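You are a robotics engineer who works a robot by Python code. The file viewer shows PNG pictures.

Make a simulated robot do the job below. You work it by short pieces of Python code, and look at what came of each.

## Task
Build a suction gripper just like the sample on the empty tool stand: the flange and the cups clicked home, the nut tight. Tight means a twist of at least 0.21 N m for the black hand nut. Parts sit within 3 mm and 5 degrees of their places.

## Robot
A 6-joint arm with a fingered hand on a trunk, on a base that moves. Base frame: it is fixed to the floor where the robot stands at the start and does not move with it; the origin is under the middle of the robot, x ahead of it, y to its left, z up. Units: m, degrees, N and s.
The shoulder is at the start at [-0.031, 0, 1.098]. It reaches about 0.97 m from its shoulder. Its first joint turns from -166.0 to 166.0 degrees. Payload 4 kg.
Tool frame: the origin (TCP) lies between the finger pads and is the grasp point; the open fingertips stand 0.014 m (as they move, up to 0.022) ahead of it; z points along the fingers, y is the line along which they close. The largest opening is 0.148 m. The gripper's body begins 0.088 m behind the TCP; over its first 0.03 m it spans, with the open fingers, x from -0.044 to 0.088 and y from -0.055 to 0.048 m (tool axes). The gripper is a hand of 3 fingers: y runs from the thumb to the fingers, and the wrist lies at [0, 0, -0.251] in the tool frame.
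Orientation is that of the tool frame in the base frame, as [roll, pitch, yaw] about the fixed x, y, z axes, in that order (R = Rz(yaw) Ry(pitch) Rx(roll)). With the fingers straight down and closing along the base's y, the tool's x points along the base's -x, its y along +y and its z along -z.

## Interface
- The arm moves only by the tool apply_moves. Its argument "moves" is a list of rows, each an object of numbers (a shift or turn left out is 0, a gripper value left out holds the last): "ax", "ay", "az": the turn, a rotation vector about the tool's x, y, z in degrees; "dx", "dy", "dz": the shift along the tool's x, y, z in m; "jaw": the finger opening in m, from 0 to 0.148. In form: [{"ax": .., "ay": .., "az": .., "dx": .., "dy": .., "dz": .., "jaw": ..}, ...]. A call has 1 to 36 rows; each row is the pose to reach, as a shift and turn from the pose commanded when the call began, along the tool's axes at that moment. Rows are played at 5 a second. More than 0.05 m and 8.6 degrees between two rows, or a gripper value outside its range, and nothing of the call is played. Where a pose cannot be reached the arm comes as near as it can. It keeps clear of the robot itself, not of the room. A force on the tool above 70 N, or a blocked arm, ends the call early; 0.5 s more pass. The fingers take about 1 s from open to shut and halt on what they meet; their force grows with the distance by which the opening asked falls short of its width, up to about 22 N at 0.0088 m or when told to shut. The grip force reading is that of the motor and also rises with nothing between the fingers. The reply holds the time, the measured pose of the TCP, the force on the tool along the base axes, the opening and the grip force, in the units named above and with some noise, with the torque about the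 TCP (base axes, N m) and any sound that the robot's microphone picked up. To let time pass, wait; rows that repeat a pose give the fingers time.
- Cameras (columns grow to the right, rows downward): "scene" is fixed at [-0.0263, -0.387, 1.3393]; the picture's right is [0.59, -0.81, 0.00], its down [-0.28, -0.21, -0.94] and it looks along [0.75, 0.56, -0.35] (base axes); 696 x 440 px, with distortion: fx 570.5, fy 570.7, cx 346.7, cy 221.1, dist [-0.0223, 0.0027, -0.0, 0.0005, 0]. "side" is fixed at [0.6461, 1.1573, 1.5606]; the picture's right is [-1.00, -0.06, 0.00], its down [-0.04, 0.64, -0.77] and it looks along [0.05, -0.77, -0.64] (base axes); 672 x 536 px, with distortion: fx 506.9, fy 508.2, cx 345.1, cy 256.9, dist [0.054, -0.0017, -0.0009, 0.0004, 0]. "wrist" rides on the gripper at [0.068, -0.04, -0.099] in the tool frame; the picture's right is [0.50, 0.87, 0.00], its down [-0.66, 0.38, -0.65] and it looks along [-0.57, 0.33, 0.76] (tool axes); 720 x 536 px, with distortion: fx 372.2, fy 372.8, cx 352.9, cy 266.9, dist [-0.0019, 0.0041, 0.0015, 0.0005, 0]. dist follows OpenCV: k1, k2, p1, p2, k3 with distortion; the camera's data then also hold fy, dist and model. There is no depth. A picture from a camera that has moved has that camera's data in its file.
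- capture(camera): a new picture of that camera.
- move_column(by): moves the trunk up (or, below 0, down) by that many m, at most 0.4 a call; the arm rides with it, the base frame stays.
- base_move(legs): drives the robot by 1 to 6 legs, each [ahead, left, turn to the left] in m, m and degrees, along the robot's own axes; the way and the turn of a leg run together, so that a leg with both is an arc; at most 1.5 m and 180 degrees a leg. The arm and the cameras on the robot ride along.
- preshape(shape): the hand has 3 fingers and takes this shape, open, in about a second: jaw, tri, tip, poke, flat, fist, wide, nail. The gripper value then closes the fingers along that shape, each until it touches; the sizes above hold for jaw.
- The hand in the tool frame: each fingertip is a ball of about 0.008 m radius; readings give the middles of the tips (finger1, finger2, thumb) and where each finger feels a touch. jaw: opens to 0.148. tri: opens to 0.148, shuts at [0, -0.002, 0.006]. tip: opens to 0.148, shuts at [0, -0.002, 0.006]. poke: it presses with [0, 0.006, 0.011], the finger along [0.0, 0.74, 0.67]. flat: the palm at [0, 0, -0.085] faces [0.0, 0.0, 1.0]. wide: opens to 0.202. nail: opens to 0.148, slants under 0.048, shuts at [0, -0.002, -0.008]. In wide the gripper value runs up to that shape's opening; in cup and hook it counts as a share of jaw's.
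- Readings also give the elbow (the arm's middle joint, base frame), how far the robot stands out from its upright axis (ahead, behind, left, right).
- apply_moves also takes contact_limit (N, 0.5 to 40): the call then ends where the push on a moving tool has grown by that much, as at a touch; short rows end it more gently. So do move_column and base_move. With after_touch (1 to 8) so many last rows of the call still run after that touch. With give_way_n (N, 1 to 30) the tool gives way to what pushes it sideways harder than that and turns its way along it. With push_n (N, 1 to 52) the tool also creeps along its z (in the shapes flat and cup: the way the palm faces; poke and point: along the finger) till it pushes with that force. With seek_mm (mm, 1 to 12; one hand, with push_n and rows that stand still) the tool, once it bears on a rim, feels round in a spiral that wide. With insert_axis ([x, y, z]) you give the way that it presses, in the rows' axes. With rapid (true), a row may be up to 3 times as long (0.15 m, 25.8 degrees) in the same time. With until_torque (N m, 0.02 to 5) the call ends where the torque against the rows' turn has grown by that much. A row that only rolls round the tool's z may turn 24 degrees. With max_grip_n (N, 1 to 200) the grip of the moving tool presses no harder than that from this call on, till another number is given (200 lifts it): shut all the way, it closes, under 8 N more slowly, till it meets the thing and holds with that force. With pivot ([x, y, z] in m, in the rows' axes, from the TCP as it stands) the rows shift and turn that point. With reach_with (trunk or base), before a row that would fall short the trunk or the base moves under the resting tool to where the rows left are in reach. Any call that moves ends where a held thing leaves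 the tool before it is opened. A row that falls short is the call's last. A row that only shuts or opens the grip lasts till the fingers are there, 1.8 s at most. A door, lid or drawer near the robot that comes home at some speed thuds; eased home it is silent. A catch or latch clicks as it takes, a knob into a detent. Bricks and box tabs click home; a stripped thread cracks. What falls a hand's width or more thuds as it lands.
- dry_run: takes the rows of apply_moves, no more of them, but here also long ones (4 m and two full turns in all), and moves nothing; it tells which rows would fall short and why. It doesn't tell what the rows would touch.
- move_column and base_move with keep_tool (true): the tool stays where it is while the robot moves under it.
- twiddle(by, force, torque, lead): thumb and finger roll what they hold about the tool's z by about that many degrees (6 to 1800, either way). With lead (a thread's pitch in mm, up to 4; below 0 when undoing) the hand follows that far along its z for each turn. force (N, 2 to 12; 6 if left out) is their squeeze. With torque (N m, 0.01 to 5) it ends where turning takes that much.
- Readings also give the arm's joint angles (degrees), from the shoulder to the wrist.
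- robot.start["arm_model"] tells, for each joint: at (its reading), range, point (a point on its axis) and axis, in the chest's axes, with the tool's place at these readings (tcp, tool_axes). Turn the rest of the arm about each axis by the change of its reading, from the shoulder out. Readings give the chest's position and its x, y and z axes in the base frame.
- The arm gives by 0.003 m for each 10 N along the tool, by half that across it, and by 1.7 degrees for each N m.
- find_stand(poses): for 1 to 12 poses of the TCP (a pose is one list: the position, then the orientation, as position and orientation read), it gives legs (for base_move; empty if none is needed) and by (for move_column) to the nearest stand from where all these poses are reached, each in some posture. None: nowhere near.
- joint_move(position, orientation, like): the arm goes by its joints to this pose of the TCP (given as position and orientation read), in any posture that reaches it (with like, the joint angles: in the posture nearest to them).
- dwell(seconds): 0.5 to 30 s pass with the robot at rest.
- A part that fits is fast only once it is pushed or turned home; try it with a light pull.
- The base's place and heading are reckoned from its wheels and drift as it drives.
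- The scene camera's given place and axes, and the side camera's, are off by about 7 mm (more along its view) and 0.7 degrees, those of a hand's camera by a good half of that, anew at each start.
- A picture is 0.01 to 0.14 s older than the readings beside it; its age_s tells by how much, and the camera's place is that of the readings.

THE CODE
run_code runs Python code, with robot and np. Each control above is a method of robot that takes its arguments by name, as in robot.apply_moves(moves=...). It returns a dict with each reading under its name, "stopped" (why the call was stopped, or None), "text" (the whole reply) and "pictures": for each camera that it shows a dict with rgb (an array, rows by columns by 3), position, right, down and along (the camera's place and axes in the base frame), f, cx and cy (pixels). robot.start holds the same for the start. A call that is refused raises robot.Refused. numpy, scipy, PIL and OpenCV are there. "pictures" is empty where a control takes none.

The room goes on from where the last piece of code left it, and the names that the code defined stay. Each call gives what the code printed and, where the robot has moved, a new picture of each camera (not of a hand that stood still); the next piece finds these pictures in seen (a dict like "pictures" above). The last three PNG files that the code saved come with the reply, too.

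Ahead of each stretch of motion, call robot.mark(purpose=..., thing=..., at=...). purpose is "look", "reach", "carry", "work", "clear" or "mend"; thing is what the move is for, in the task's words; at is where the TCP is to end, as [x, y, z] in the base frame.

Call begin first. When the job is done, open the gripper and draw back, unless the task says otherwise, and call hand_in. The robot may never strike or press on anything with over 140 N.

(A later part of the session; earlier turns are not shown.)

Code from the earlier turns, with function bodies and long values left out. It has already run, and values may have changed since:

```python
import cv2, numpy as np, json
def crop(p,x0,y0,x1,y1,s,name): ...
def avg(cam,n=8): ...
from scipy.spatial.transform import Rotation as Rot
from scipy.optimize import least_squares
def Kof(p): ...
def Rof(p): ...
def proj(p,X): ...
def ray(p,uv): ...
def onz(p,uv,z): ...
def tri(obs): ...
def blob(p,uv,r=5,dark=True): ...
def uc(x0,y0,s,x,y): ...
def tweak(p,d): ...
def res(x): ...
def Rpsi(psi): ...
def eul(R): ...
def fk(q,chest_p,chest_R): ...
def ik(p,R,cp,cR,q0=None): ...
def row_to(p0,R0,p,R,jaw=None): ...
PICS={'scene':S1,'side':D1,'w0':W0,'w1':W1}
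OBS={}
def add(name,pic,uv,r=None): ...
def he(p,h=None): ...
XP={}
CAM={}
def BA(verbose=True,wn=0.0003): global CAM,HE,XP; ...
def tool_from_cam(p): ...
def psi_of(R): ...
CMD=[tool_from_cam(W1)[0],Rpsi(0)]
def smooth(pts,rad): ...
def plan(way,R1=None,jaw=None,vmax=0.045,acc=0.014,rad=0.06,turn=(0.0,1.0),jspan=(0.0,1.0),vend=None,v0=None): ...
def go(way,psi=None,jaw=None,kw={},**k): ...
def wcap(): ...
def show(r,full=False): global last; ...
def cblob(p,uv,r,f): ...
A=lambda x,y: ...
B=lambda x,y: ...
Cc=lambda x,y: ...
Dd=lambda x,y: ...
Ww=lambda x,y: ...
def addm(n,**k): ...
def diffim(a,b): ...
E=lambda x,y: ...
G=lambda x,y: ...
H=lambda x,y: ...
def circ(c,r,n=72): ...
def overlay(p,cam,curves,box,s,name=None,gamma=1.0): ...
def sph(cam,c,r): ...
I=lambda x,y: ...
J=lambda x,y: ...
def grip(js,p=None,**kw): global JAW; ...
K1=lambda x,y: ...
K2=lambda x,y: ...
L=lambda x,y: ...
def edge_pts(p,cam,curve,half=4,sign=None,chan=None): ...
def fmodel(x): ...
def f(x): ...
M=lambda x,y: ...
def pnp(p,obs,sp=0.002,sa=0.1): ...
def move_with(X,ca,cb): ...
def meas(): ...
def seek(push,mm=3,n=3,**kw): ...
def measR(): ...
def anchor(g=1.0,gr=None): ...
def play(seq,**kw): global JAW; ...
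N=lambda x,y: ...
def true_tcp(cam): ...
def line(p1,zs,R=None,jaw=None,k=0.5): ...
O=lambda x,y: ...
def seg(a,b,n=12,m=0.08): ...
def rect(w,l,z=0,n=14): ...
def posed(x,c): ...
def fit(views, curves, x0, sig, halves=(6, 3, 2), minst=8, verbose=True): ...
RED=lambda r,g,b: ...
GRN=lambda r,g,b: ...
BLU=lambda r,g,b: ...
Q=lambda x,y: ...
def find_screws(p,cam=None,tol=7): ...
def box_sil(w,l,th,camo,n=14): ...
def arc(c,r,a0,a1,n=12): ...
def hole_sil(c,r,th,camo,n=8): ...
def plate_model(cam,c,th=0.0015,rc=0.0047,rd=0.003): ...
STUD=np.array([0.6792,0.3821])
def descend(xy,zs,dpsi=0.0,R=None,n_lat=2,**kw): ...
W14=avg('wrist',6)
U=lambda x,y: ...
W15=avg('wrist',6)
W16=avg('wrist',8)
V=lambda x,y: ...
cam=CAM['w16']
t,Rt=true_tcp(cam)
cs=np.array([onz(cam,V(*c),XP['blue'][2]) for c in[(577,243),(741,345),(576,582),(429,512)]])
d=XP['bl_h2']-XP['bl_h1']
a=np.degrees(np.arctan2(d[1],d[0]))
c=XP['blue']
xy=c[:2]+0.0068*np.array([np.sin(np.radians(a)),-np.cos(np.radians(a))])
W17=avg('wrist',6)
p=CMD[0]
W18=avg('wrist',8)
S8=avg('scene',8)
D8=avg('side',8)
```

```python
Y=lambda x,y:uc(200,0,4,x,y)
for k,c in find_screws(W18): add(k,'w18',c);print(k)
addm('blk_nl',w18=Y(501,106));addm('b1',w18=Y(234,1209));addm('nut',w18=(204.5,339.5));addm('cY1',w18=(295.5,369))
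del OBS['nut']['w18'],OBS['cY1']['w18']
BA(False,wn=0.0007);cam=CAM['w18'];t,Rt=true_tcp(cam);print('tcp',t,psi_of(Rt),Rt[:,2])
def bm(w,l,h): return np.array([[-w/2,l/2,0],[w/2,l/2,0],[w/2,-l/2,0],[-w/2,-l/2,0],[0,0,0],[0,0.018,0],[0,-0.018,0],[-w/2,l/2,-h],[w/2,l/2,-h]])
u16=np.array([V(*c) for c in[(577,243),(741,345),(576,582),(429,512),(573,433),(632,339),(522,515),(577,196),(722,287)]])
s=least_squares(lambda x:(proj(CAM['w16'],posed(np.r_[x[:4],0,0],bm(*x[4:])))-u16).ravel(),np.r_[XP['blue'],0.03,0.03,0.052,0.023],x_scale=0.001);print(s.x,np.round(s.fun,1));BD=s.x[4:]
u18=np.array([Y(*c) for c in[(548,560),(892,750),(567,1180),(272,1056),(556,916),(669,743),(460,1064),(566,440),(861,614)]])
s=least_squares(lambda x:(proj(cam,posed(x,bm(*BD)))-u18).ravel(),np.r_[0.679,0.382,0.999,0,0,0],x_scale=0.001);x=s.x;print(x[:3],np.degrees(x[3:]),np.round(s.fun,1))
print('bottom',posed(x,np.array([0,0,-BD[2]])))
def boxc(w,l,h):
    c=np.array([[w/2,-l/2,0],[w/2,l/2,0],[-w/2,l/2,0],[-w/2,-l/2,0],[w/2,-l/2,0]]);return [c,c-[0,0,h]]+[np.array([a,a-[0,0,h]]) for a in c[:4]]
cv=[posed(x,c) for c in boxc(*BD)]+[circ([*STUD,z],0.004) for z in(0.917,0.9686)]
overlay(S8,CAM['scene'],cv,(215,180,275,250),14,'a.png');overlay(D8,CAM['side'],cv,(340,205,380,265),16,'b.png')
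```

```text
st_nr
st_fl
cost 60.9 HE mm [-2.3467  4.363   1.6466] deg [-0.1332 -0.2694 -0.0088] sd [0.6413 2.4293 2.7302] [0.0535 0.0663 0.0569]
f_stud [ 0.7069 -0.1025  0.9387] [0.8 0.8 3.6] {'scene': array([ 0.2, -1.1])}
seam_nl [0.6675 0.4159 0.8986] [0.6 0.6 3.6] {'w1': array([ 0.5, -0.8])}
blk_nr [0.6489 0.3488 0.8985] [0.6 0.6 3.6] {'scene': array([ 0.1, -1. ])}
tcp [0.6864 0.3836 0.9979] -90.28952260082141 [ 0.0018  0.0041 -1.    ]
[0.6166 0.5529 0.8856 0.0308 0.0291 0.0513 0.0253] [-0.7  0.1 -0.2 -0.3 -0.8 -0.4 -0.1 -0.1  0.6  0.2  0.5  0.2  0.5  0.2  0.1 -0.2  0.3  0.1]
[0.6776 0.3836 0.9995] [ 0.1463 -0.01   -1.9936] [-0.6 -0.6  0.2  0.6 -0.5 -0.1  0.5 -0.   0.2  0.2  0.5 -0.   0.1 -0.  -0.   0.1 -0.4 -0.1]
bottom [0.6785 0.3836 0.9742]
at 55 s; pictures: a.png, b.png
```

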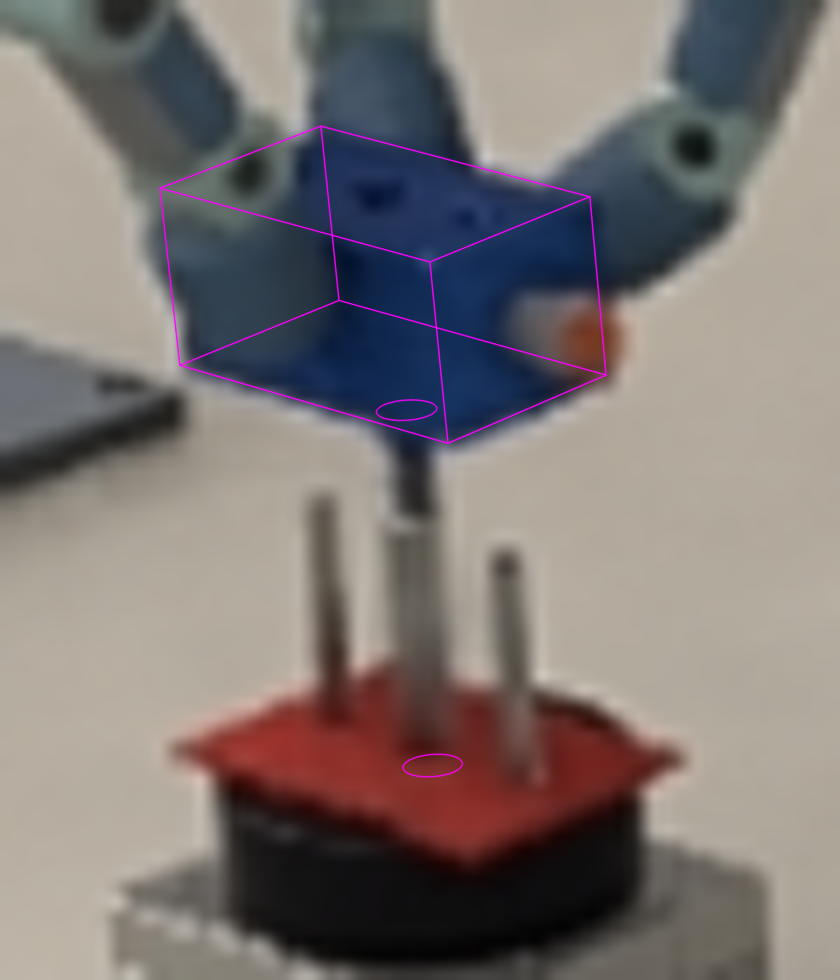

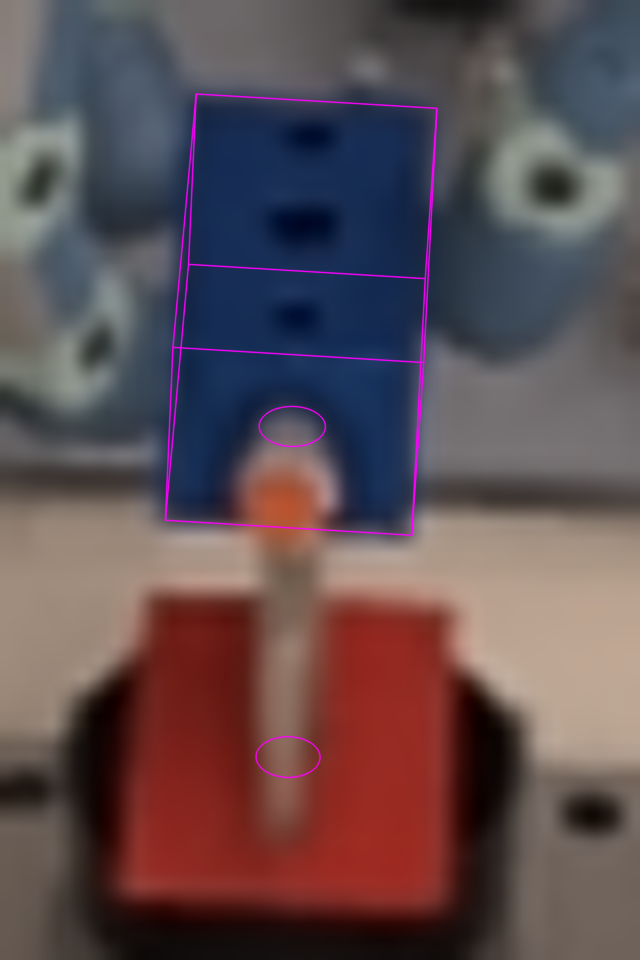

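```python
STUD=np.array([0.6789,0.3820]);SY=np.radians(-0.46)
def Rx_(x): return Rot.from_rotvec([x[4],x[5],0]).as_matrix()@Rot.from_euler('z',x[3]).as_matrix()
def align(x,ref,t,Rt,xy,yaw=None,gain=1.0):
    # tool pose that puts the object's point ref (object frame) at xy, upright; returns offset TCP-ref and R
    Ro=Rx_(x);Rg=Rot.from_euler('z',x[3] if yaw is None else yaw).as_matrix();dR=Rg@Ro.T
    dR=Rot.from_rotvec(Rot.from_matrix(dR).as_rotvec()*[gain,gain,1]).as_matrix()
    pr=posed(x,np.array(ref,float));off=dR@(t-pr);return off,dR@Rt,pr
def lower(off,R,xy,zs,**kw): return descend(np.array(xy)+off[:2],[z+off[2] for z in zs],R=R,**kw)
CMD[0]=t.copy();CMD[1]=Rt.copy()
off,R,pr=align(x,[0,0,-BD[2]],t,Rt,STUD,SY);print(off,pr)
r=lower(off,R,STUD,[0.9735,0.972,0.9705,0.969,0.9675,0.9655,0.962,0.958,0.954,0.9515,0.950,0.948,0.944,0.939,0.934,0.929,0.924,0.920,0.918,0.9165,0.915,0.9135],contact_limit=3.5)
W19=avg('wrist',6);crop(W19,150,60,570,400,3,'a.png')
S7=avg('scene',6);crop(S7,200,190,290,285,10,'b.png');print('bottom z',meas()[2]-off[2])
```

```text
[ 0.0087 -0.0002  0.0234] [0.6785 0.3836 0.9742]
clock=57.0 position=[0.6892, 0.3815, 0.9939] orientation=[-178.1, -0.2, 89.3] force=[-0.4, 0.2, 1.0] moment=[0.01, 0.01, 0.01] gripper_width=0.0374 finger_force=7.8 fingertips=[[0.0172, 0.0146, 0.0034], [-0.0169, 0.0141, 0.0046], [0.0, -0.0281, 0.0064]] 
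   > touch: [[0.0175, 0.0085, 0.004], [-0.0171, 0.0079, 0.0036], [-0.0001, -0.0222, 0.0064]]
   > stopped in row 7: the force on the tool changed by as much as was asked; the commanded pose now lies on the row's line, as far along as the tool got
   STOPPED stopped in row 7: the force on the tool changed by as much as was asked; the commanded pose now lies on the row's line, as far along as the tool got
   cam-tcp [0.6889 0.383  0.9936] psi -90.75 zaxis [-0.033   0.0033 -0.9994] cmd [0.6876 0.3818 0.9937] -90.9
bottom z 0.9702849632735866
at 57 s; pictures: scene, wrist, side, a.png, b.png
```

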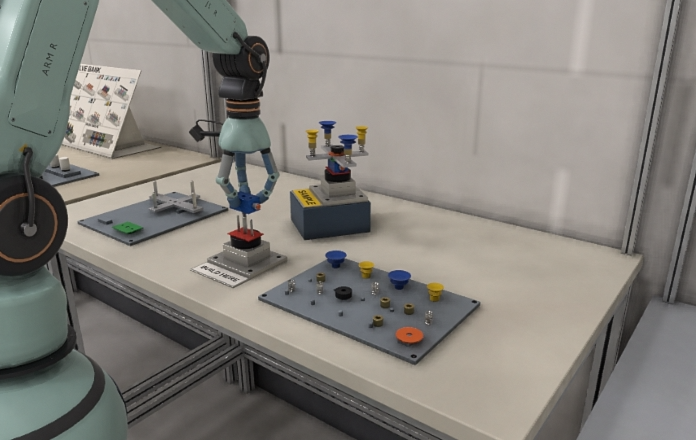

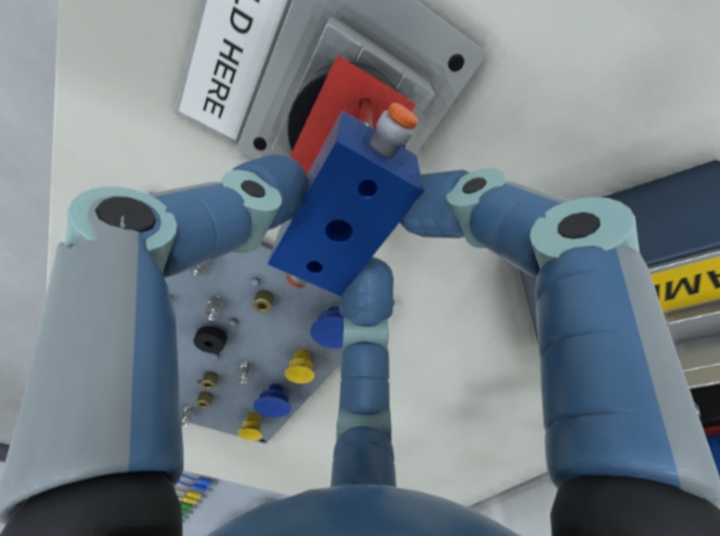

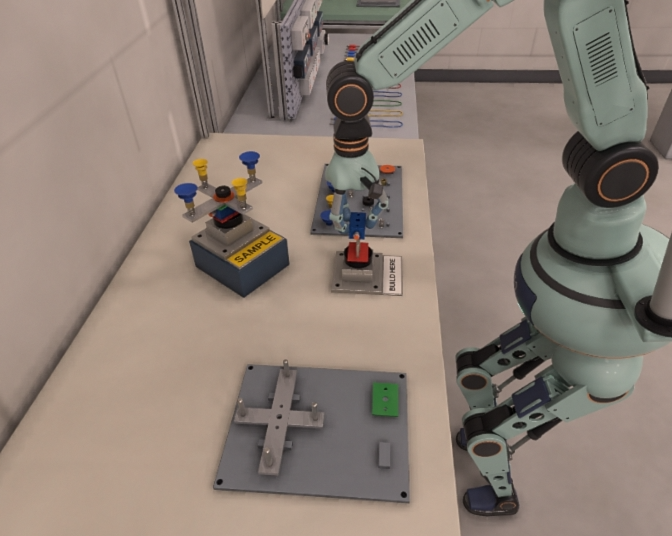

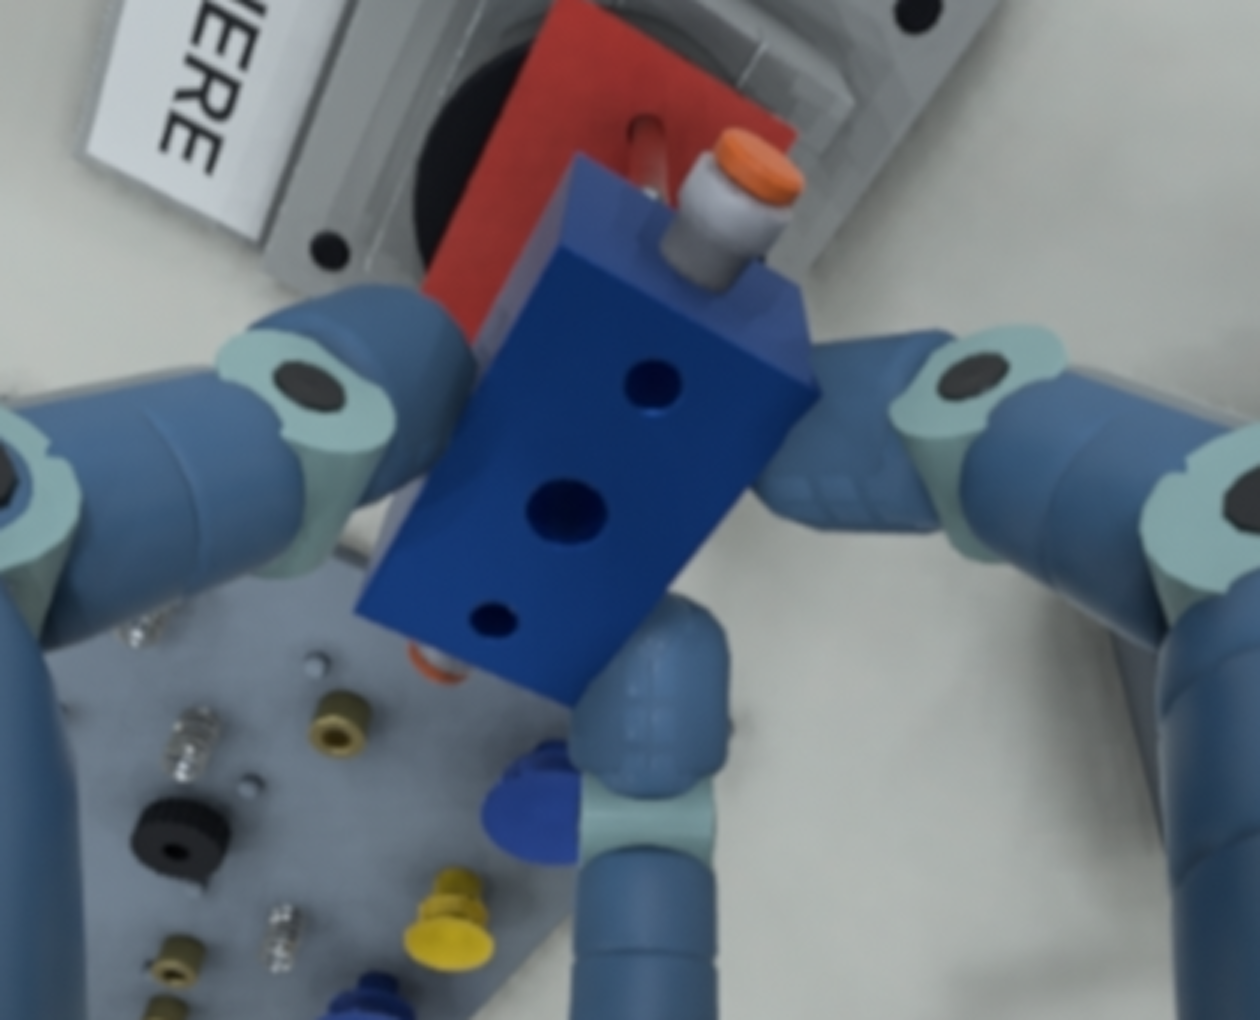

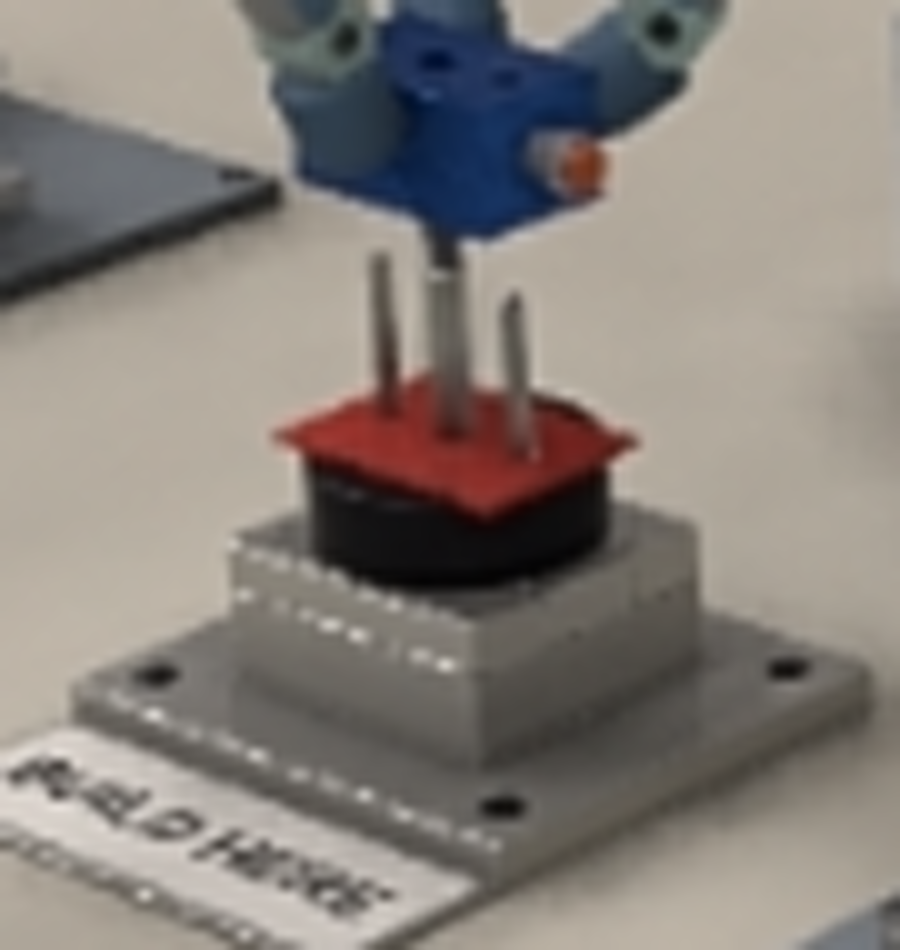

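```python
def locate(p,extra=[],sp=0.001,sa=0.06):
    o=find_screws(p)+extra;print([k for k,_ in o]);return pnp(p,o,sp,sa)
cam=locate(W19,[('b1',U(336,738)),('nut',U(176,851))]);t,Rt=true_tcp(cam);print(t)
u=np.array([U(*c) for c in[(562,244),(823,391),(572,707),(354,611),(567,511),(653,384),(493,620),(579,153),(800,288)]])
s=least_squares(lambda x:(proj(cam,posed(x,bm(*BD)))-u).ravel(),x,x_scale=0.001);x=s.x;print(x[:3],np.degrees(x[3:]),np.round(s.fun,1))
print('bottom',posed(x,np.array([0,0,-BD[2]])),STUD,XP['stud'])
```

```text
['st_nr', 'st_fl', 'b1', 'nut']
pnp mm [-0.3267 -1.4132 -0.3033] deg [-0.0092  0.0065  0.0113] res [-0.   0.  -0.1  0.  -0.  -0.1  0.1  0.1]
[0.6886 0.3816 0.9933]
[0.68   0.3815 0.9955] [-0.8345  0.5672 -0.6335] [-0.1 -0.3 -0.6  0.6 -0.2  0.1  0.   0.2  0.1  0.2  0.5 -0.3  0.3 -0.   0.4  0.1 -0.2 -0.6]
bottom [0.6802 0.3818 0.9702] [0.6789 0.382 ] [0.6786 0.382  0.9685]
at 57 s; pictures: none, as the robot has not moved
```

```python
STUD=np.array([0.6787,0.3820])
CMD[0]=t.copy();CMD[1]=Rt.copy()
off,R,pr=align(x,[0,0,-BD[2]],t,Rt,STUD,SY,gain=0.0);print(off,pr)
r=lower(off,R,STUD,[0.9708,0.9708,0.970,0.9688,0.9672,0.965,0.962,0.958,0.955,0.953,0.9515,0.950,0.948,0.944,0.939,0.934,0.929,0.924,0.9215,0.9195,0.918,0.9165,0.915],contact_limit=3.5)
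W19=avg('wrist',6);crop(W19,150,60,570,400,3,'a.png')
S7=avg('scene',6);crop(S7,200,190,290,285,10,'b.png');print('bottom z',meas()[2]-off[2])
```

```text
[ 0.0083 -0.0001  0.023 ] [0.6802 0.3818 0.9702]
clock=59.7 position=[0.6865, 0.3806, 0.9782] orientation=[-178.1, -0.2, 89.3] force=[-0.1, 0.1, 0.9] moment=[-0.01, 0.01, -0.02] gripper_width=0.0376 finger_force=8.3 fingertips=[[0.0172, 0.0146, 0.0034], [-0.0169, 0.0141, 0.0046], [0.0, -0.0281, 0.0064]] 
   > touch: [[0.0173, 0.0075, 0.0041], [-0.017, 0.0077, 0.0038], [0.0007, -0.0222, 0.0063]]
   > stopped in row 11: the force on the tool changed by as much as was asked; the commanded pose now lies on the row's line, as far along as the tool got
   STOPPED stopped in row 11: the force on the tool changed by as much as was asked; the commanded pose now lies on the row's line, as far along as the tool got
   cam-tcp [0.6878 0.3818 0.9784] psi -90.75 zaxis [-0.0362  0.0038 -0.9993] cmd [0.687  0.3819 0.9783] -90.36
bottom z 0.9552667327046291
at 60 s; pictures: scene, wrist, side, a.png, b.png
```

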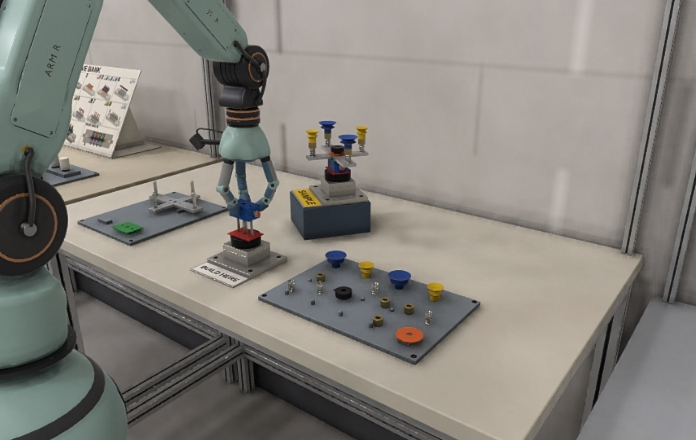

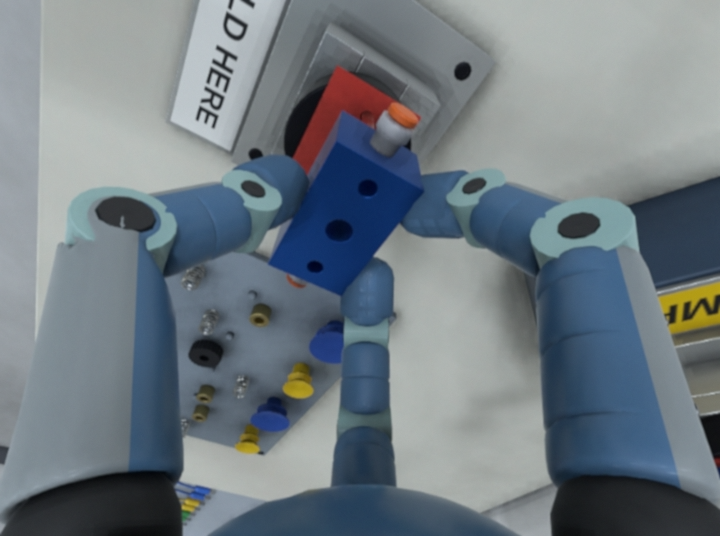

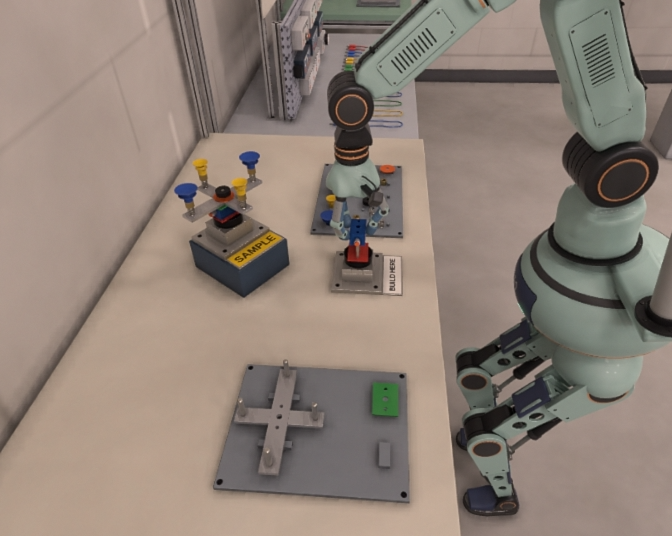

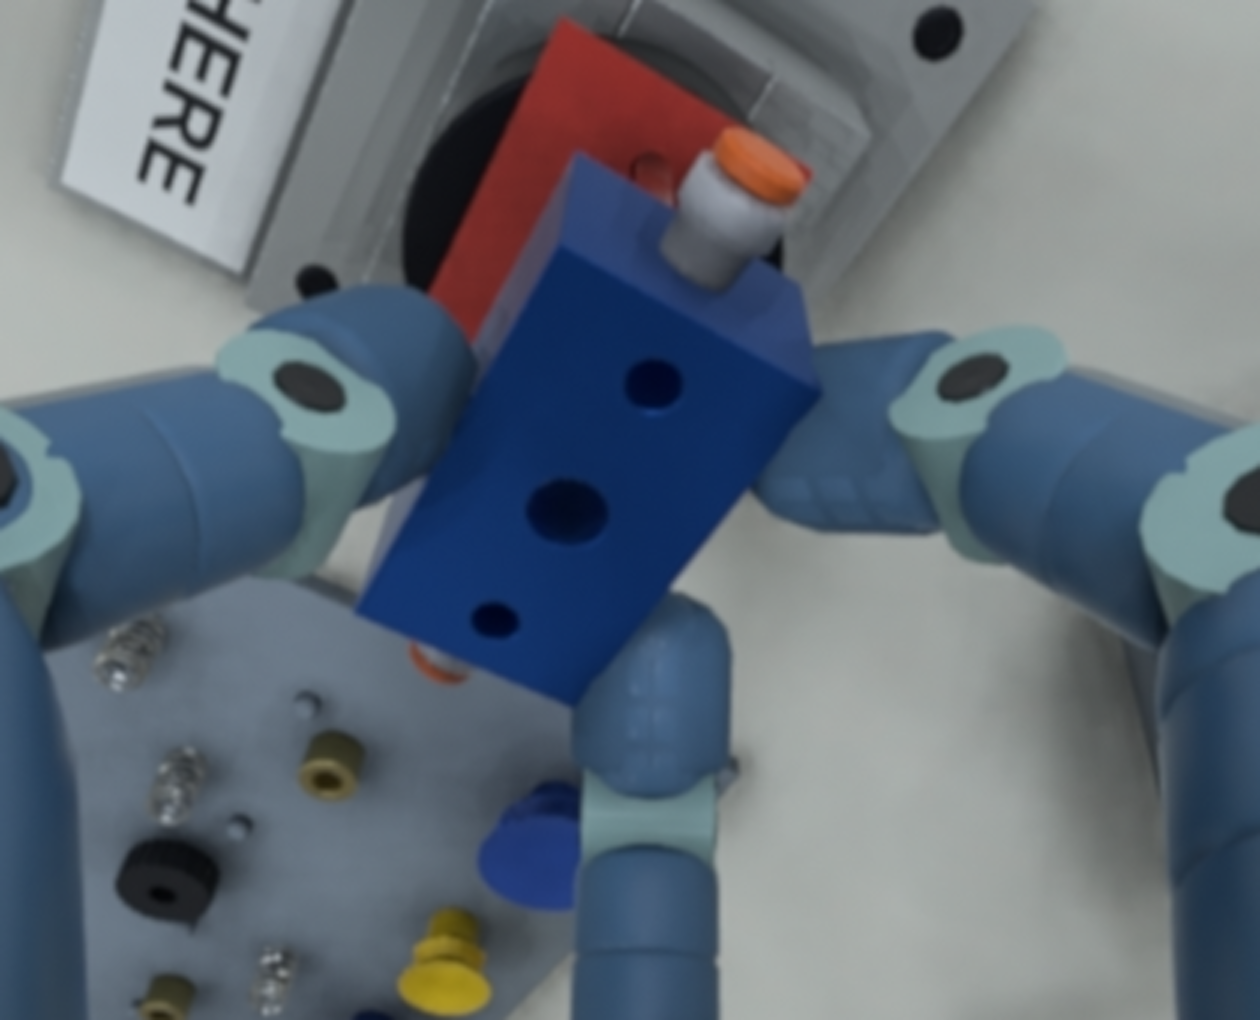

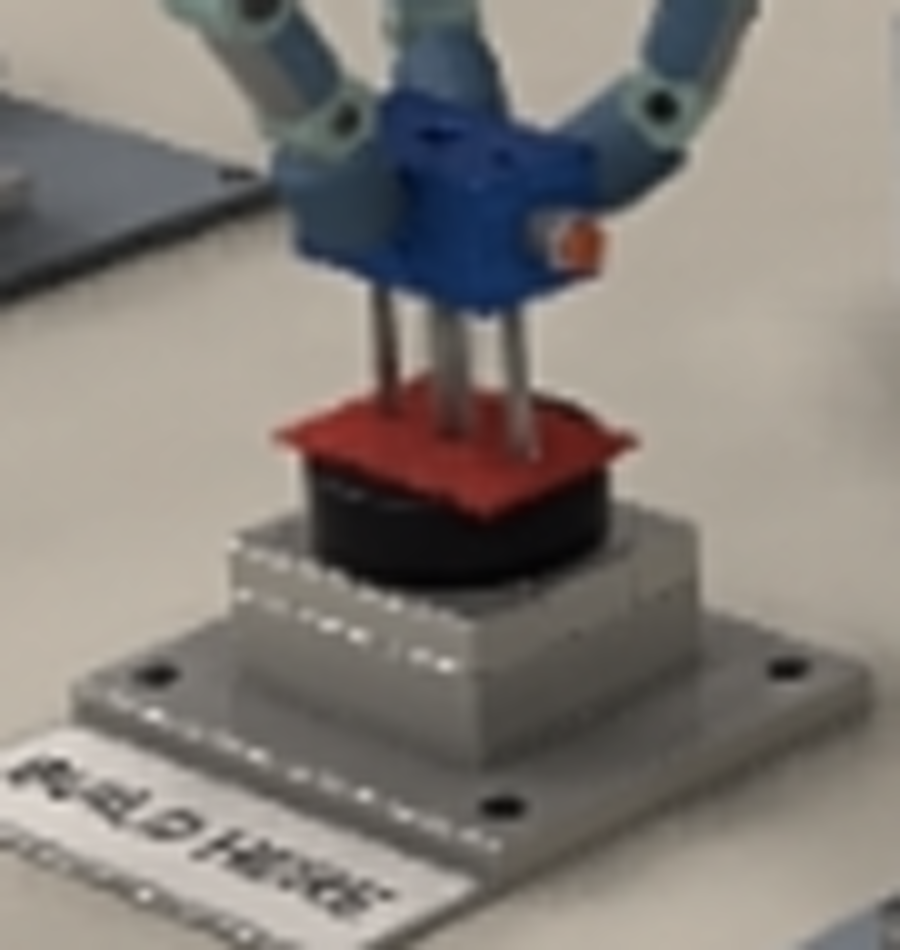

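```python
cam=locate(W19,[('b1',U(327,779)),('nut',U(162,893))]);t,Rt=true_tcp(cam);print(t)
u=np.array([U(*c) for c in[(562,244),(824,391),(573,707),(355,611),(568,511),(654,384),(495,620),(579,153),(800,288)]])
s=least_squares(lambda x:(proj(cam,posed(x,bm(*BD)))-u).ravel(),x,x_scale=0.001);x=s.x;print(x[:3],np.degrees(x[3:]),np.round(s.fun,1))
print('bottom',posed(x,np.array([0,0,-BD[2]])),STUD,XP['stud'])
# dowel tips from the earlier close picture
for n,w,sc in[('dL',U(751,596),uc(210,195,11,308,226)),('dR',U(441,723),uc(210,195,11,452,274))]:
    print(n,tri([(CAM['w14'],w),(CAM['scene'],sc)]))
crop(W15,280,200,420,340,8,'a.png')
```

```text
['st_nr', 'st_fl', 'b1', 'nut']
pnp mm [ 0.208  -0.0097 -0.0636] deg [-0.01   -0.0003  0.031 ] res [ 0.5  0.4 -0.2 -0.5 -0.2  0.2  0.1 -0.1]
[0.688  0.3818 0.9784]
[0.6795 0.3817 0.9806] [-0.7173  0.5919 -0.3989] [ 0.1 -0.2 -0.8  0.5 -0.2  0.1  0.1  0.3  0.   0.2  0.4 -0.3 -0.   0.   0.4  0.1 -0.1 -0.7]
bottom [0.6797 0.3819 0.9553] [0.6787 0.382 ] [0.6786 0.382  0.9685]
dL (array([0.6786, 0.4001, 0.9517]), [array([0.17, 2.  ]), array([-0.2 ,  0.22])])
dR (array([0.6783, 0.3642, 0.9512]), [array([0.13, 1.27]), array([-0.13,  0.17])])
at 60 s; pictures: a.png
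```

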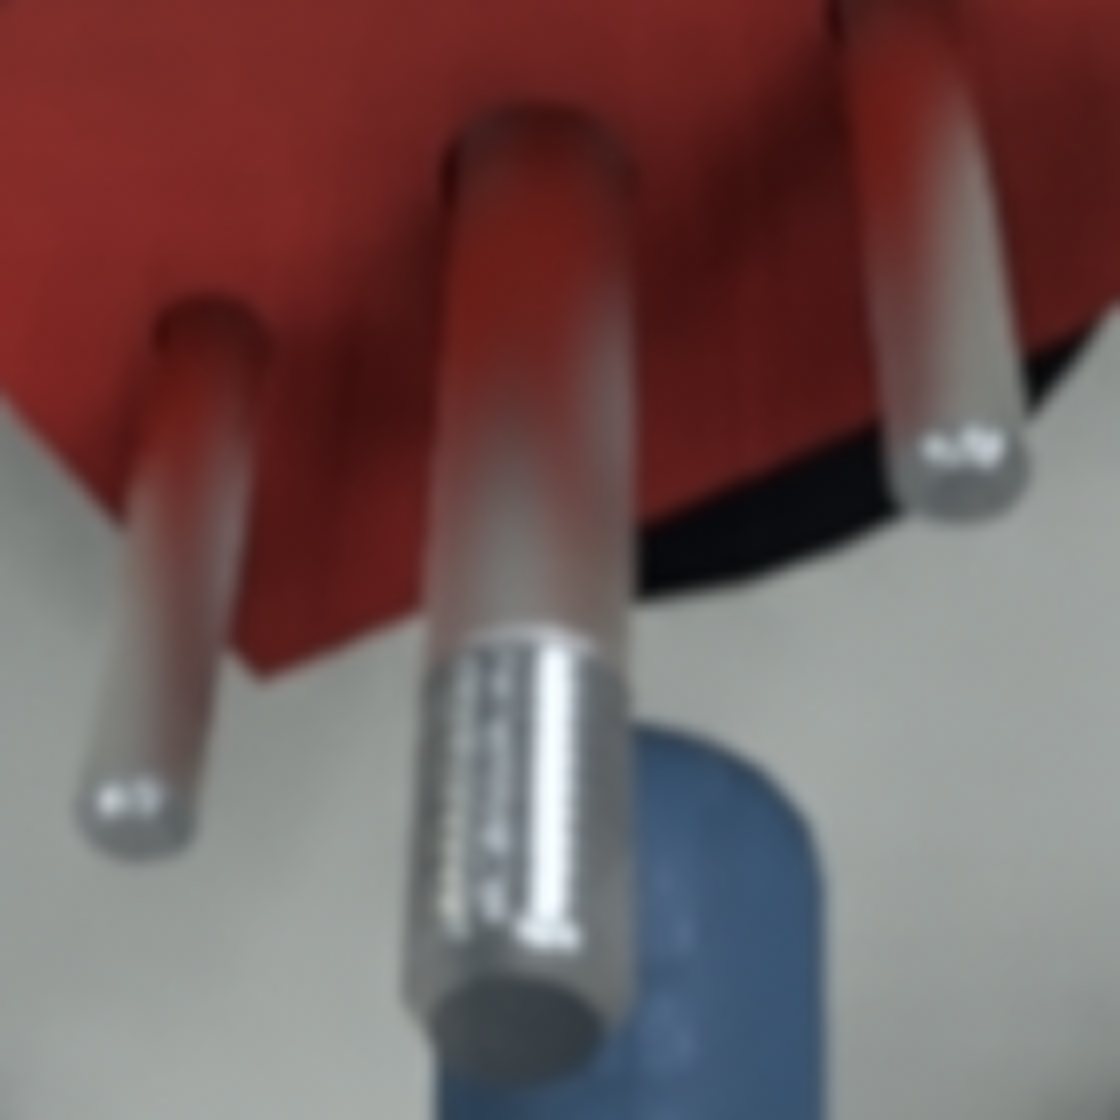

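```python
STUD=np.array([0.6785,0.3821])
CMD[0]=t.copy();CMD[1]=Rt.copy()
off,R,pr=align(x,[0,0,-BD[2]],t,Rt,STUD,SY,gain=0.0);print(off,pr)
r=lower(off,R,STUD,[0.9556,0.9556,0.9548,0.9535,0.952,0.9505,0.948,0.944,0.939,0.934,0.929,0.924,0.9215,0.9195,0.918,0.9165,0.915],contact_limit=3.5)
W19=avg('wrist',6);crop(W19,150,60,570,400,3,'a.png')
S7=avg('scene',6);crop(S7,200,190,290,285,10,'b.png');print('bottom z',meas()[2]-off[2])
```

```text
[ 0.0083 -0.0001  0.0231] [0.6797 0.3819 0.9553]
clock=63.3 position=[0.6848, 0.3817, 0.9446] orientation=[-178.1, -0.2, 89.8] force=[0.5, 0.9, -0.7] moment=[0.03, 0.02, 0.0] gripper_width=0.0376 finger_force=7.9 fingertips=[[0.0172, 0.0146, 0.0034], [-0.0169, 0.0141, 0.0046], [-0.0003, -0.0272, 0.0053]] 
   > touch: [[0.0173, 0.0081, 0.0046], [-0.0171, 0.0079, 0.0042], [0.0003, -0.0221, 0.0061]]
   > stopped in row 15: the force on the tool changed by as much as was asked; the commanded pose now lies on the row's line, as far along as the tool got
   STOPPED stopped in row 15: the force on the tool changed by as much as was asked; the commanded pose now lies on the row's line, as far along as the tool got
   cam-tcp [0.6868 0.382  0.943 ] psi -90.24 zaxis [-0.0342  0.0032 -0.9994] cmd [0.6868 0.382  0.9438] -90.46
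bottom z 0.9207362211394899
at 63 s; pictures: scene, wrist, side, a.png, b.png
```

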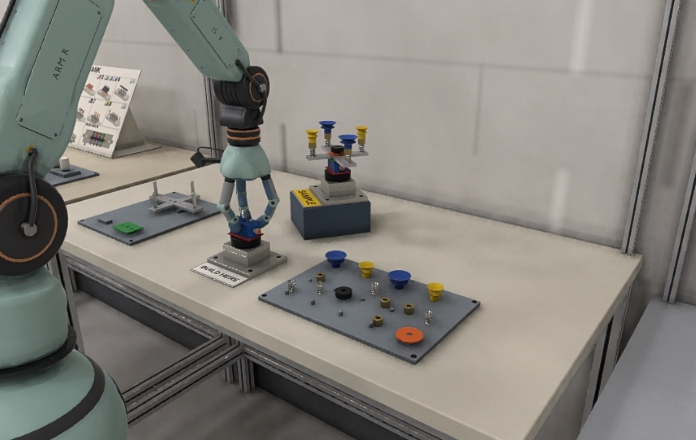

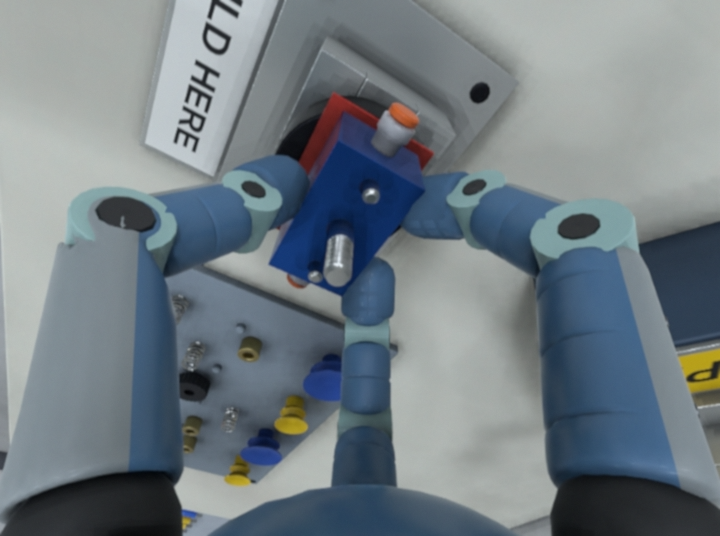

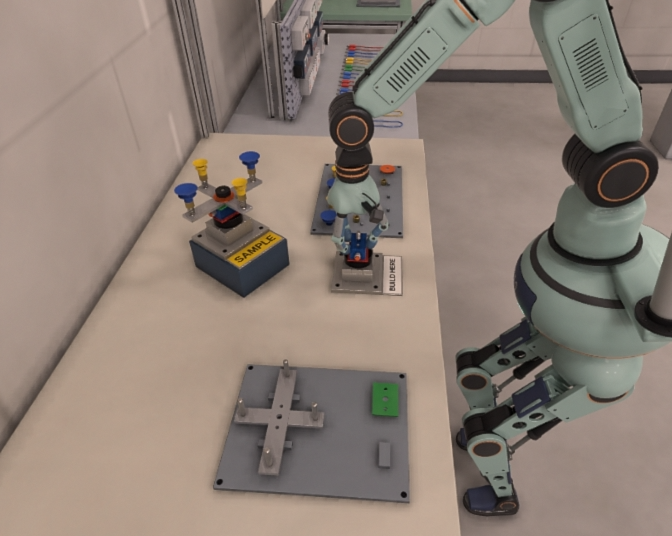

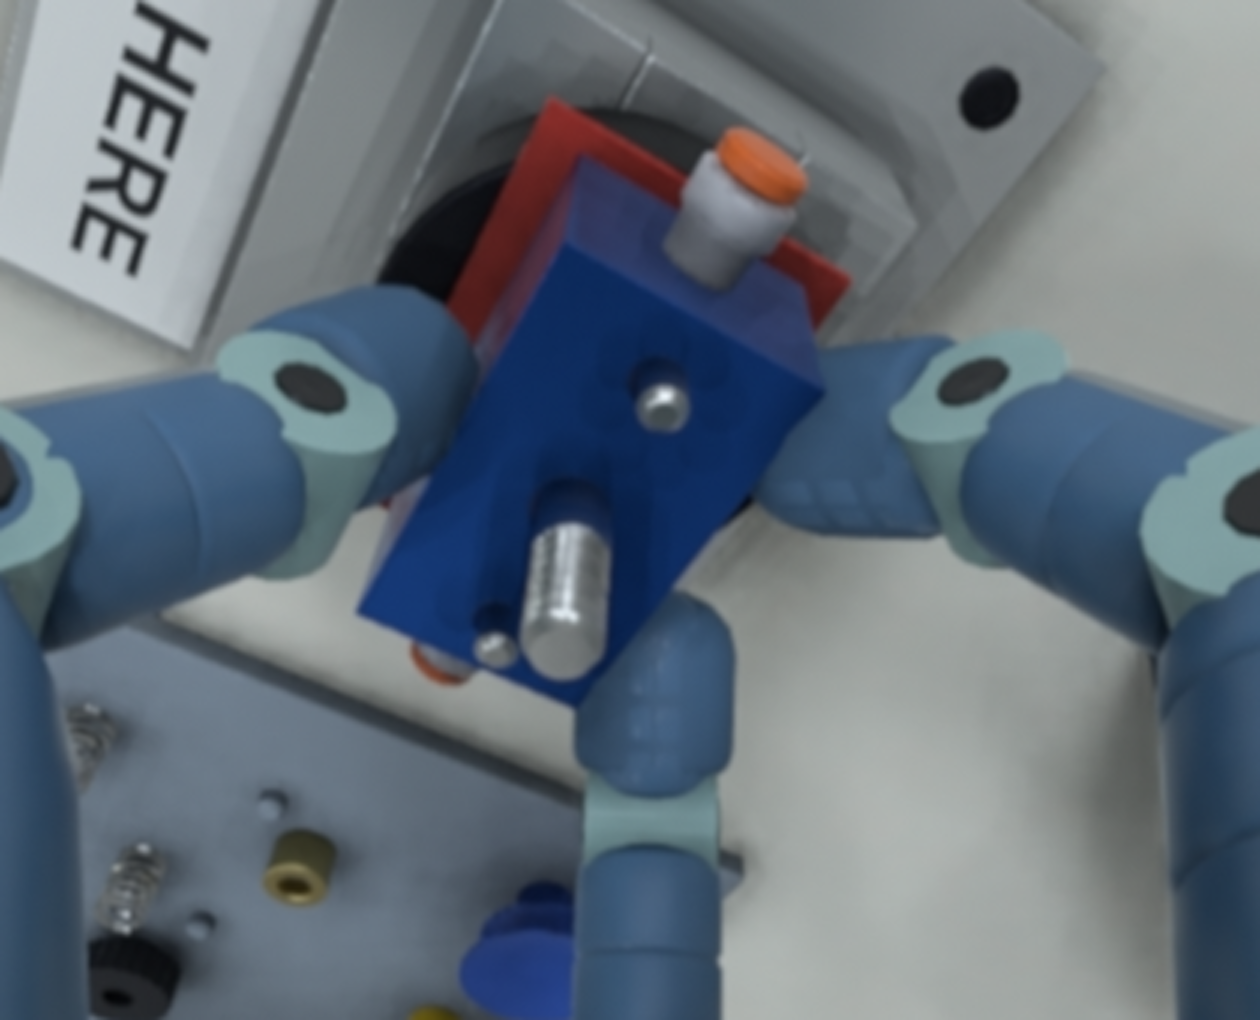

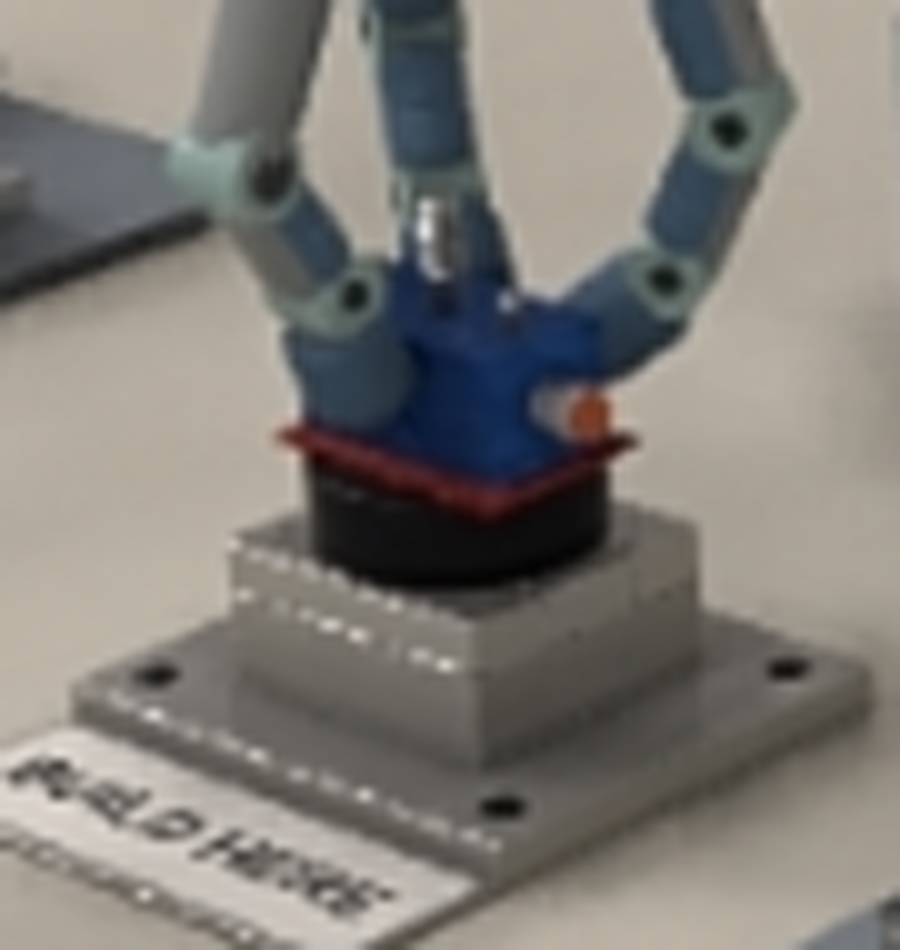

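```python
robot.mark(purpose='clear',thing='blue block',at=[0.687,0.382,1.0])
r=grip([0.066])
W20=avg('wrist',6);crop(W20,150,60,570,400,3,'a.png')
g=XP['green']
robot.mark(purpose='reach',thing='green plate',at=[g[0],g[1]+0.0045,0.8825])
r=go([[0.687,0.382,1.02],[g[0],g[1]+0.0045,0.99],[g[0],g[1]+0.0045,0.905]],psi=-60.3,rad=0.05,turn=(0.12,0.8))
W21=avg('wrist',8);PICS['w21']=W21;crop(W21,120,0,600,480,2.5,'b.png')
cam=locate(W21);t,Rt=true_tcp(cam);print(t,psi_of(Rt),Rt[:,2])
m=plate_model(cam,g);x=fit([(W21,cam,GRN)],m,np.r_[g,0,0,0],np.r_[0.005,0.005,0.0003,0.1,0.002,0.002])
```

```text
clock=64.6 position=[0.6846, 0.3815, 0.9444] orientation=[-178.1, -0.2, 89.8] force=[1.3, 0.3, 0.2] moment=[0.0, 0.03, 0.01] gripper_width=0.0659 finger_force=0.1 fingertips=[[0.0354, 0.0204, 0.0058], [-0.0362, 0.0209, 0.0053], [0.0004, -0.0405, 0.0064]] 
   > mean force: [0.08, 0.13, -0.02]
   cam-tcp [0.6866 0.3818 0.9428] psi -90.22 zaxis [-0.0336  0.0036 -0.9994] cmd [0.6868 0.382  0.9438] -90.46
clock=67.6 position=[0.6178, 0.6971, 0.9035] orientation=[180.0, 0.1, 119.8] force=[-0.1, 0.1, -0.1] moment=[-0.01, -0.01, 0.02] gripper_width=0.0658 finger_force=0.0 fingertips=[[0.0354, 0.0204, 0.0058], [-0.0357, 0.0199, 0.0064], [0.0004, -0.0405, 0.0064]] 
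   cam-tcp [0.6177 0.6976 0.9029] psi -60.22 zaxis [ 0.0009 -0.0031 -1.    ] cmd [0.6214 0.6973 0.905 ] -60.3
[]
Traceback (most recent call last):
  File "code45", line 3, in locate
    o=find_screws(p)+extra;print([k for k,_ in o]);return pnp(p,o,sp,sa)
                                                          ~~~^^^^^^^^^^^
  File "code26", line 8, in pnp
    s=least_squares(f,np.zeros(6),x_scale=0.001,loss='soft_l1');print('pnp mm',s.x[:3]*1e3,'deg',np.degrees(s.x[3:]),'res',np.round(s.fun[:-6]*0.4,1))
  File "code26", line 7, in <lambda>
    f=lambda d:np.r_[((np.atleast_2d(proj(tweak(c0,d),X))-uv)/0.4).ravel(),d[:3]/sp,d[3:]/np.radians(sa)]
                                     ~~~~^^^^^^^^^^^^^^^
  File "code4", line 9, in proj
    X=np.atleast_2d(np.array(X,float)); c=(X-p['position'])@Rof(p).T
                                           ~^~~~~~~~~~~~~~
ValueError: operands could not be broadcast together with shapes (1,0) (3,)
at 68 s; pictures: scene, wrist, side, a.png, b.png
```

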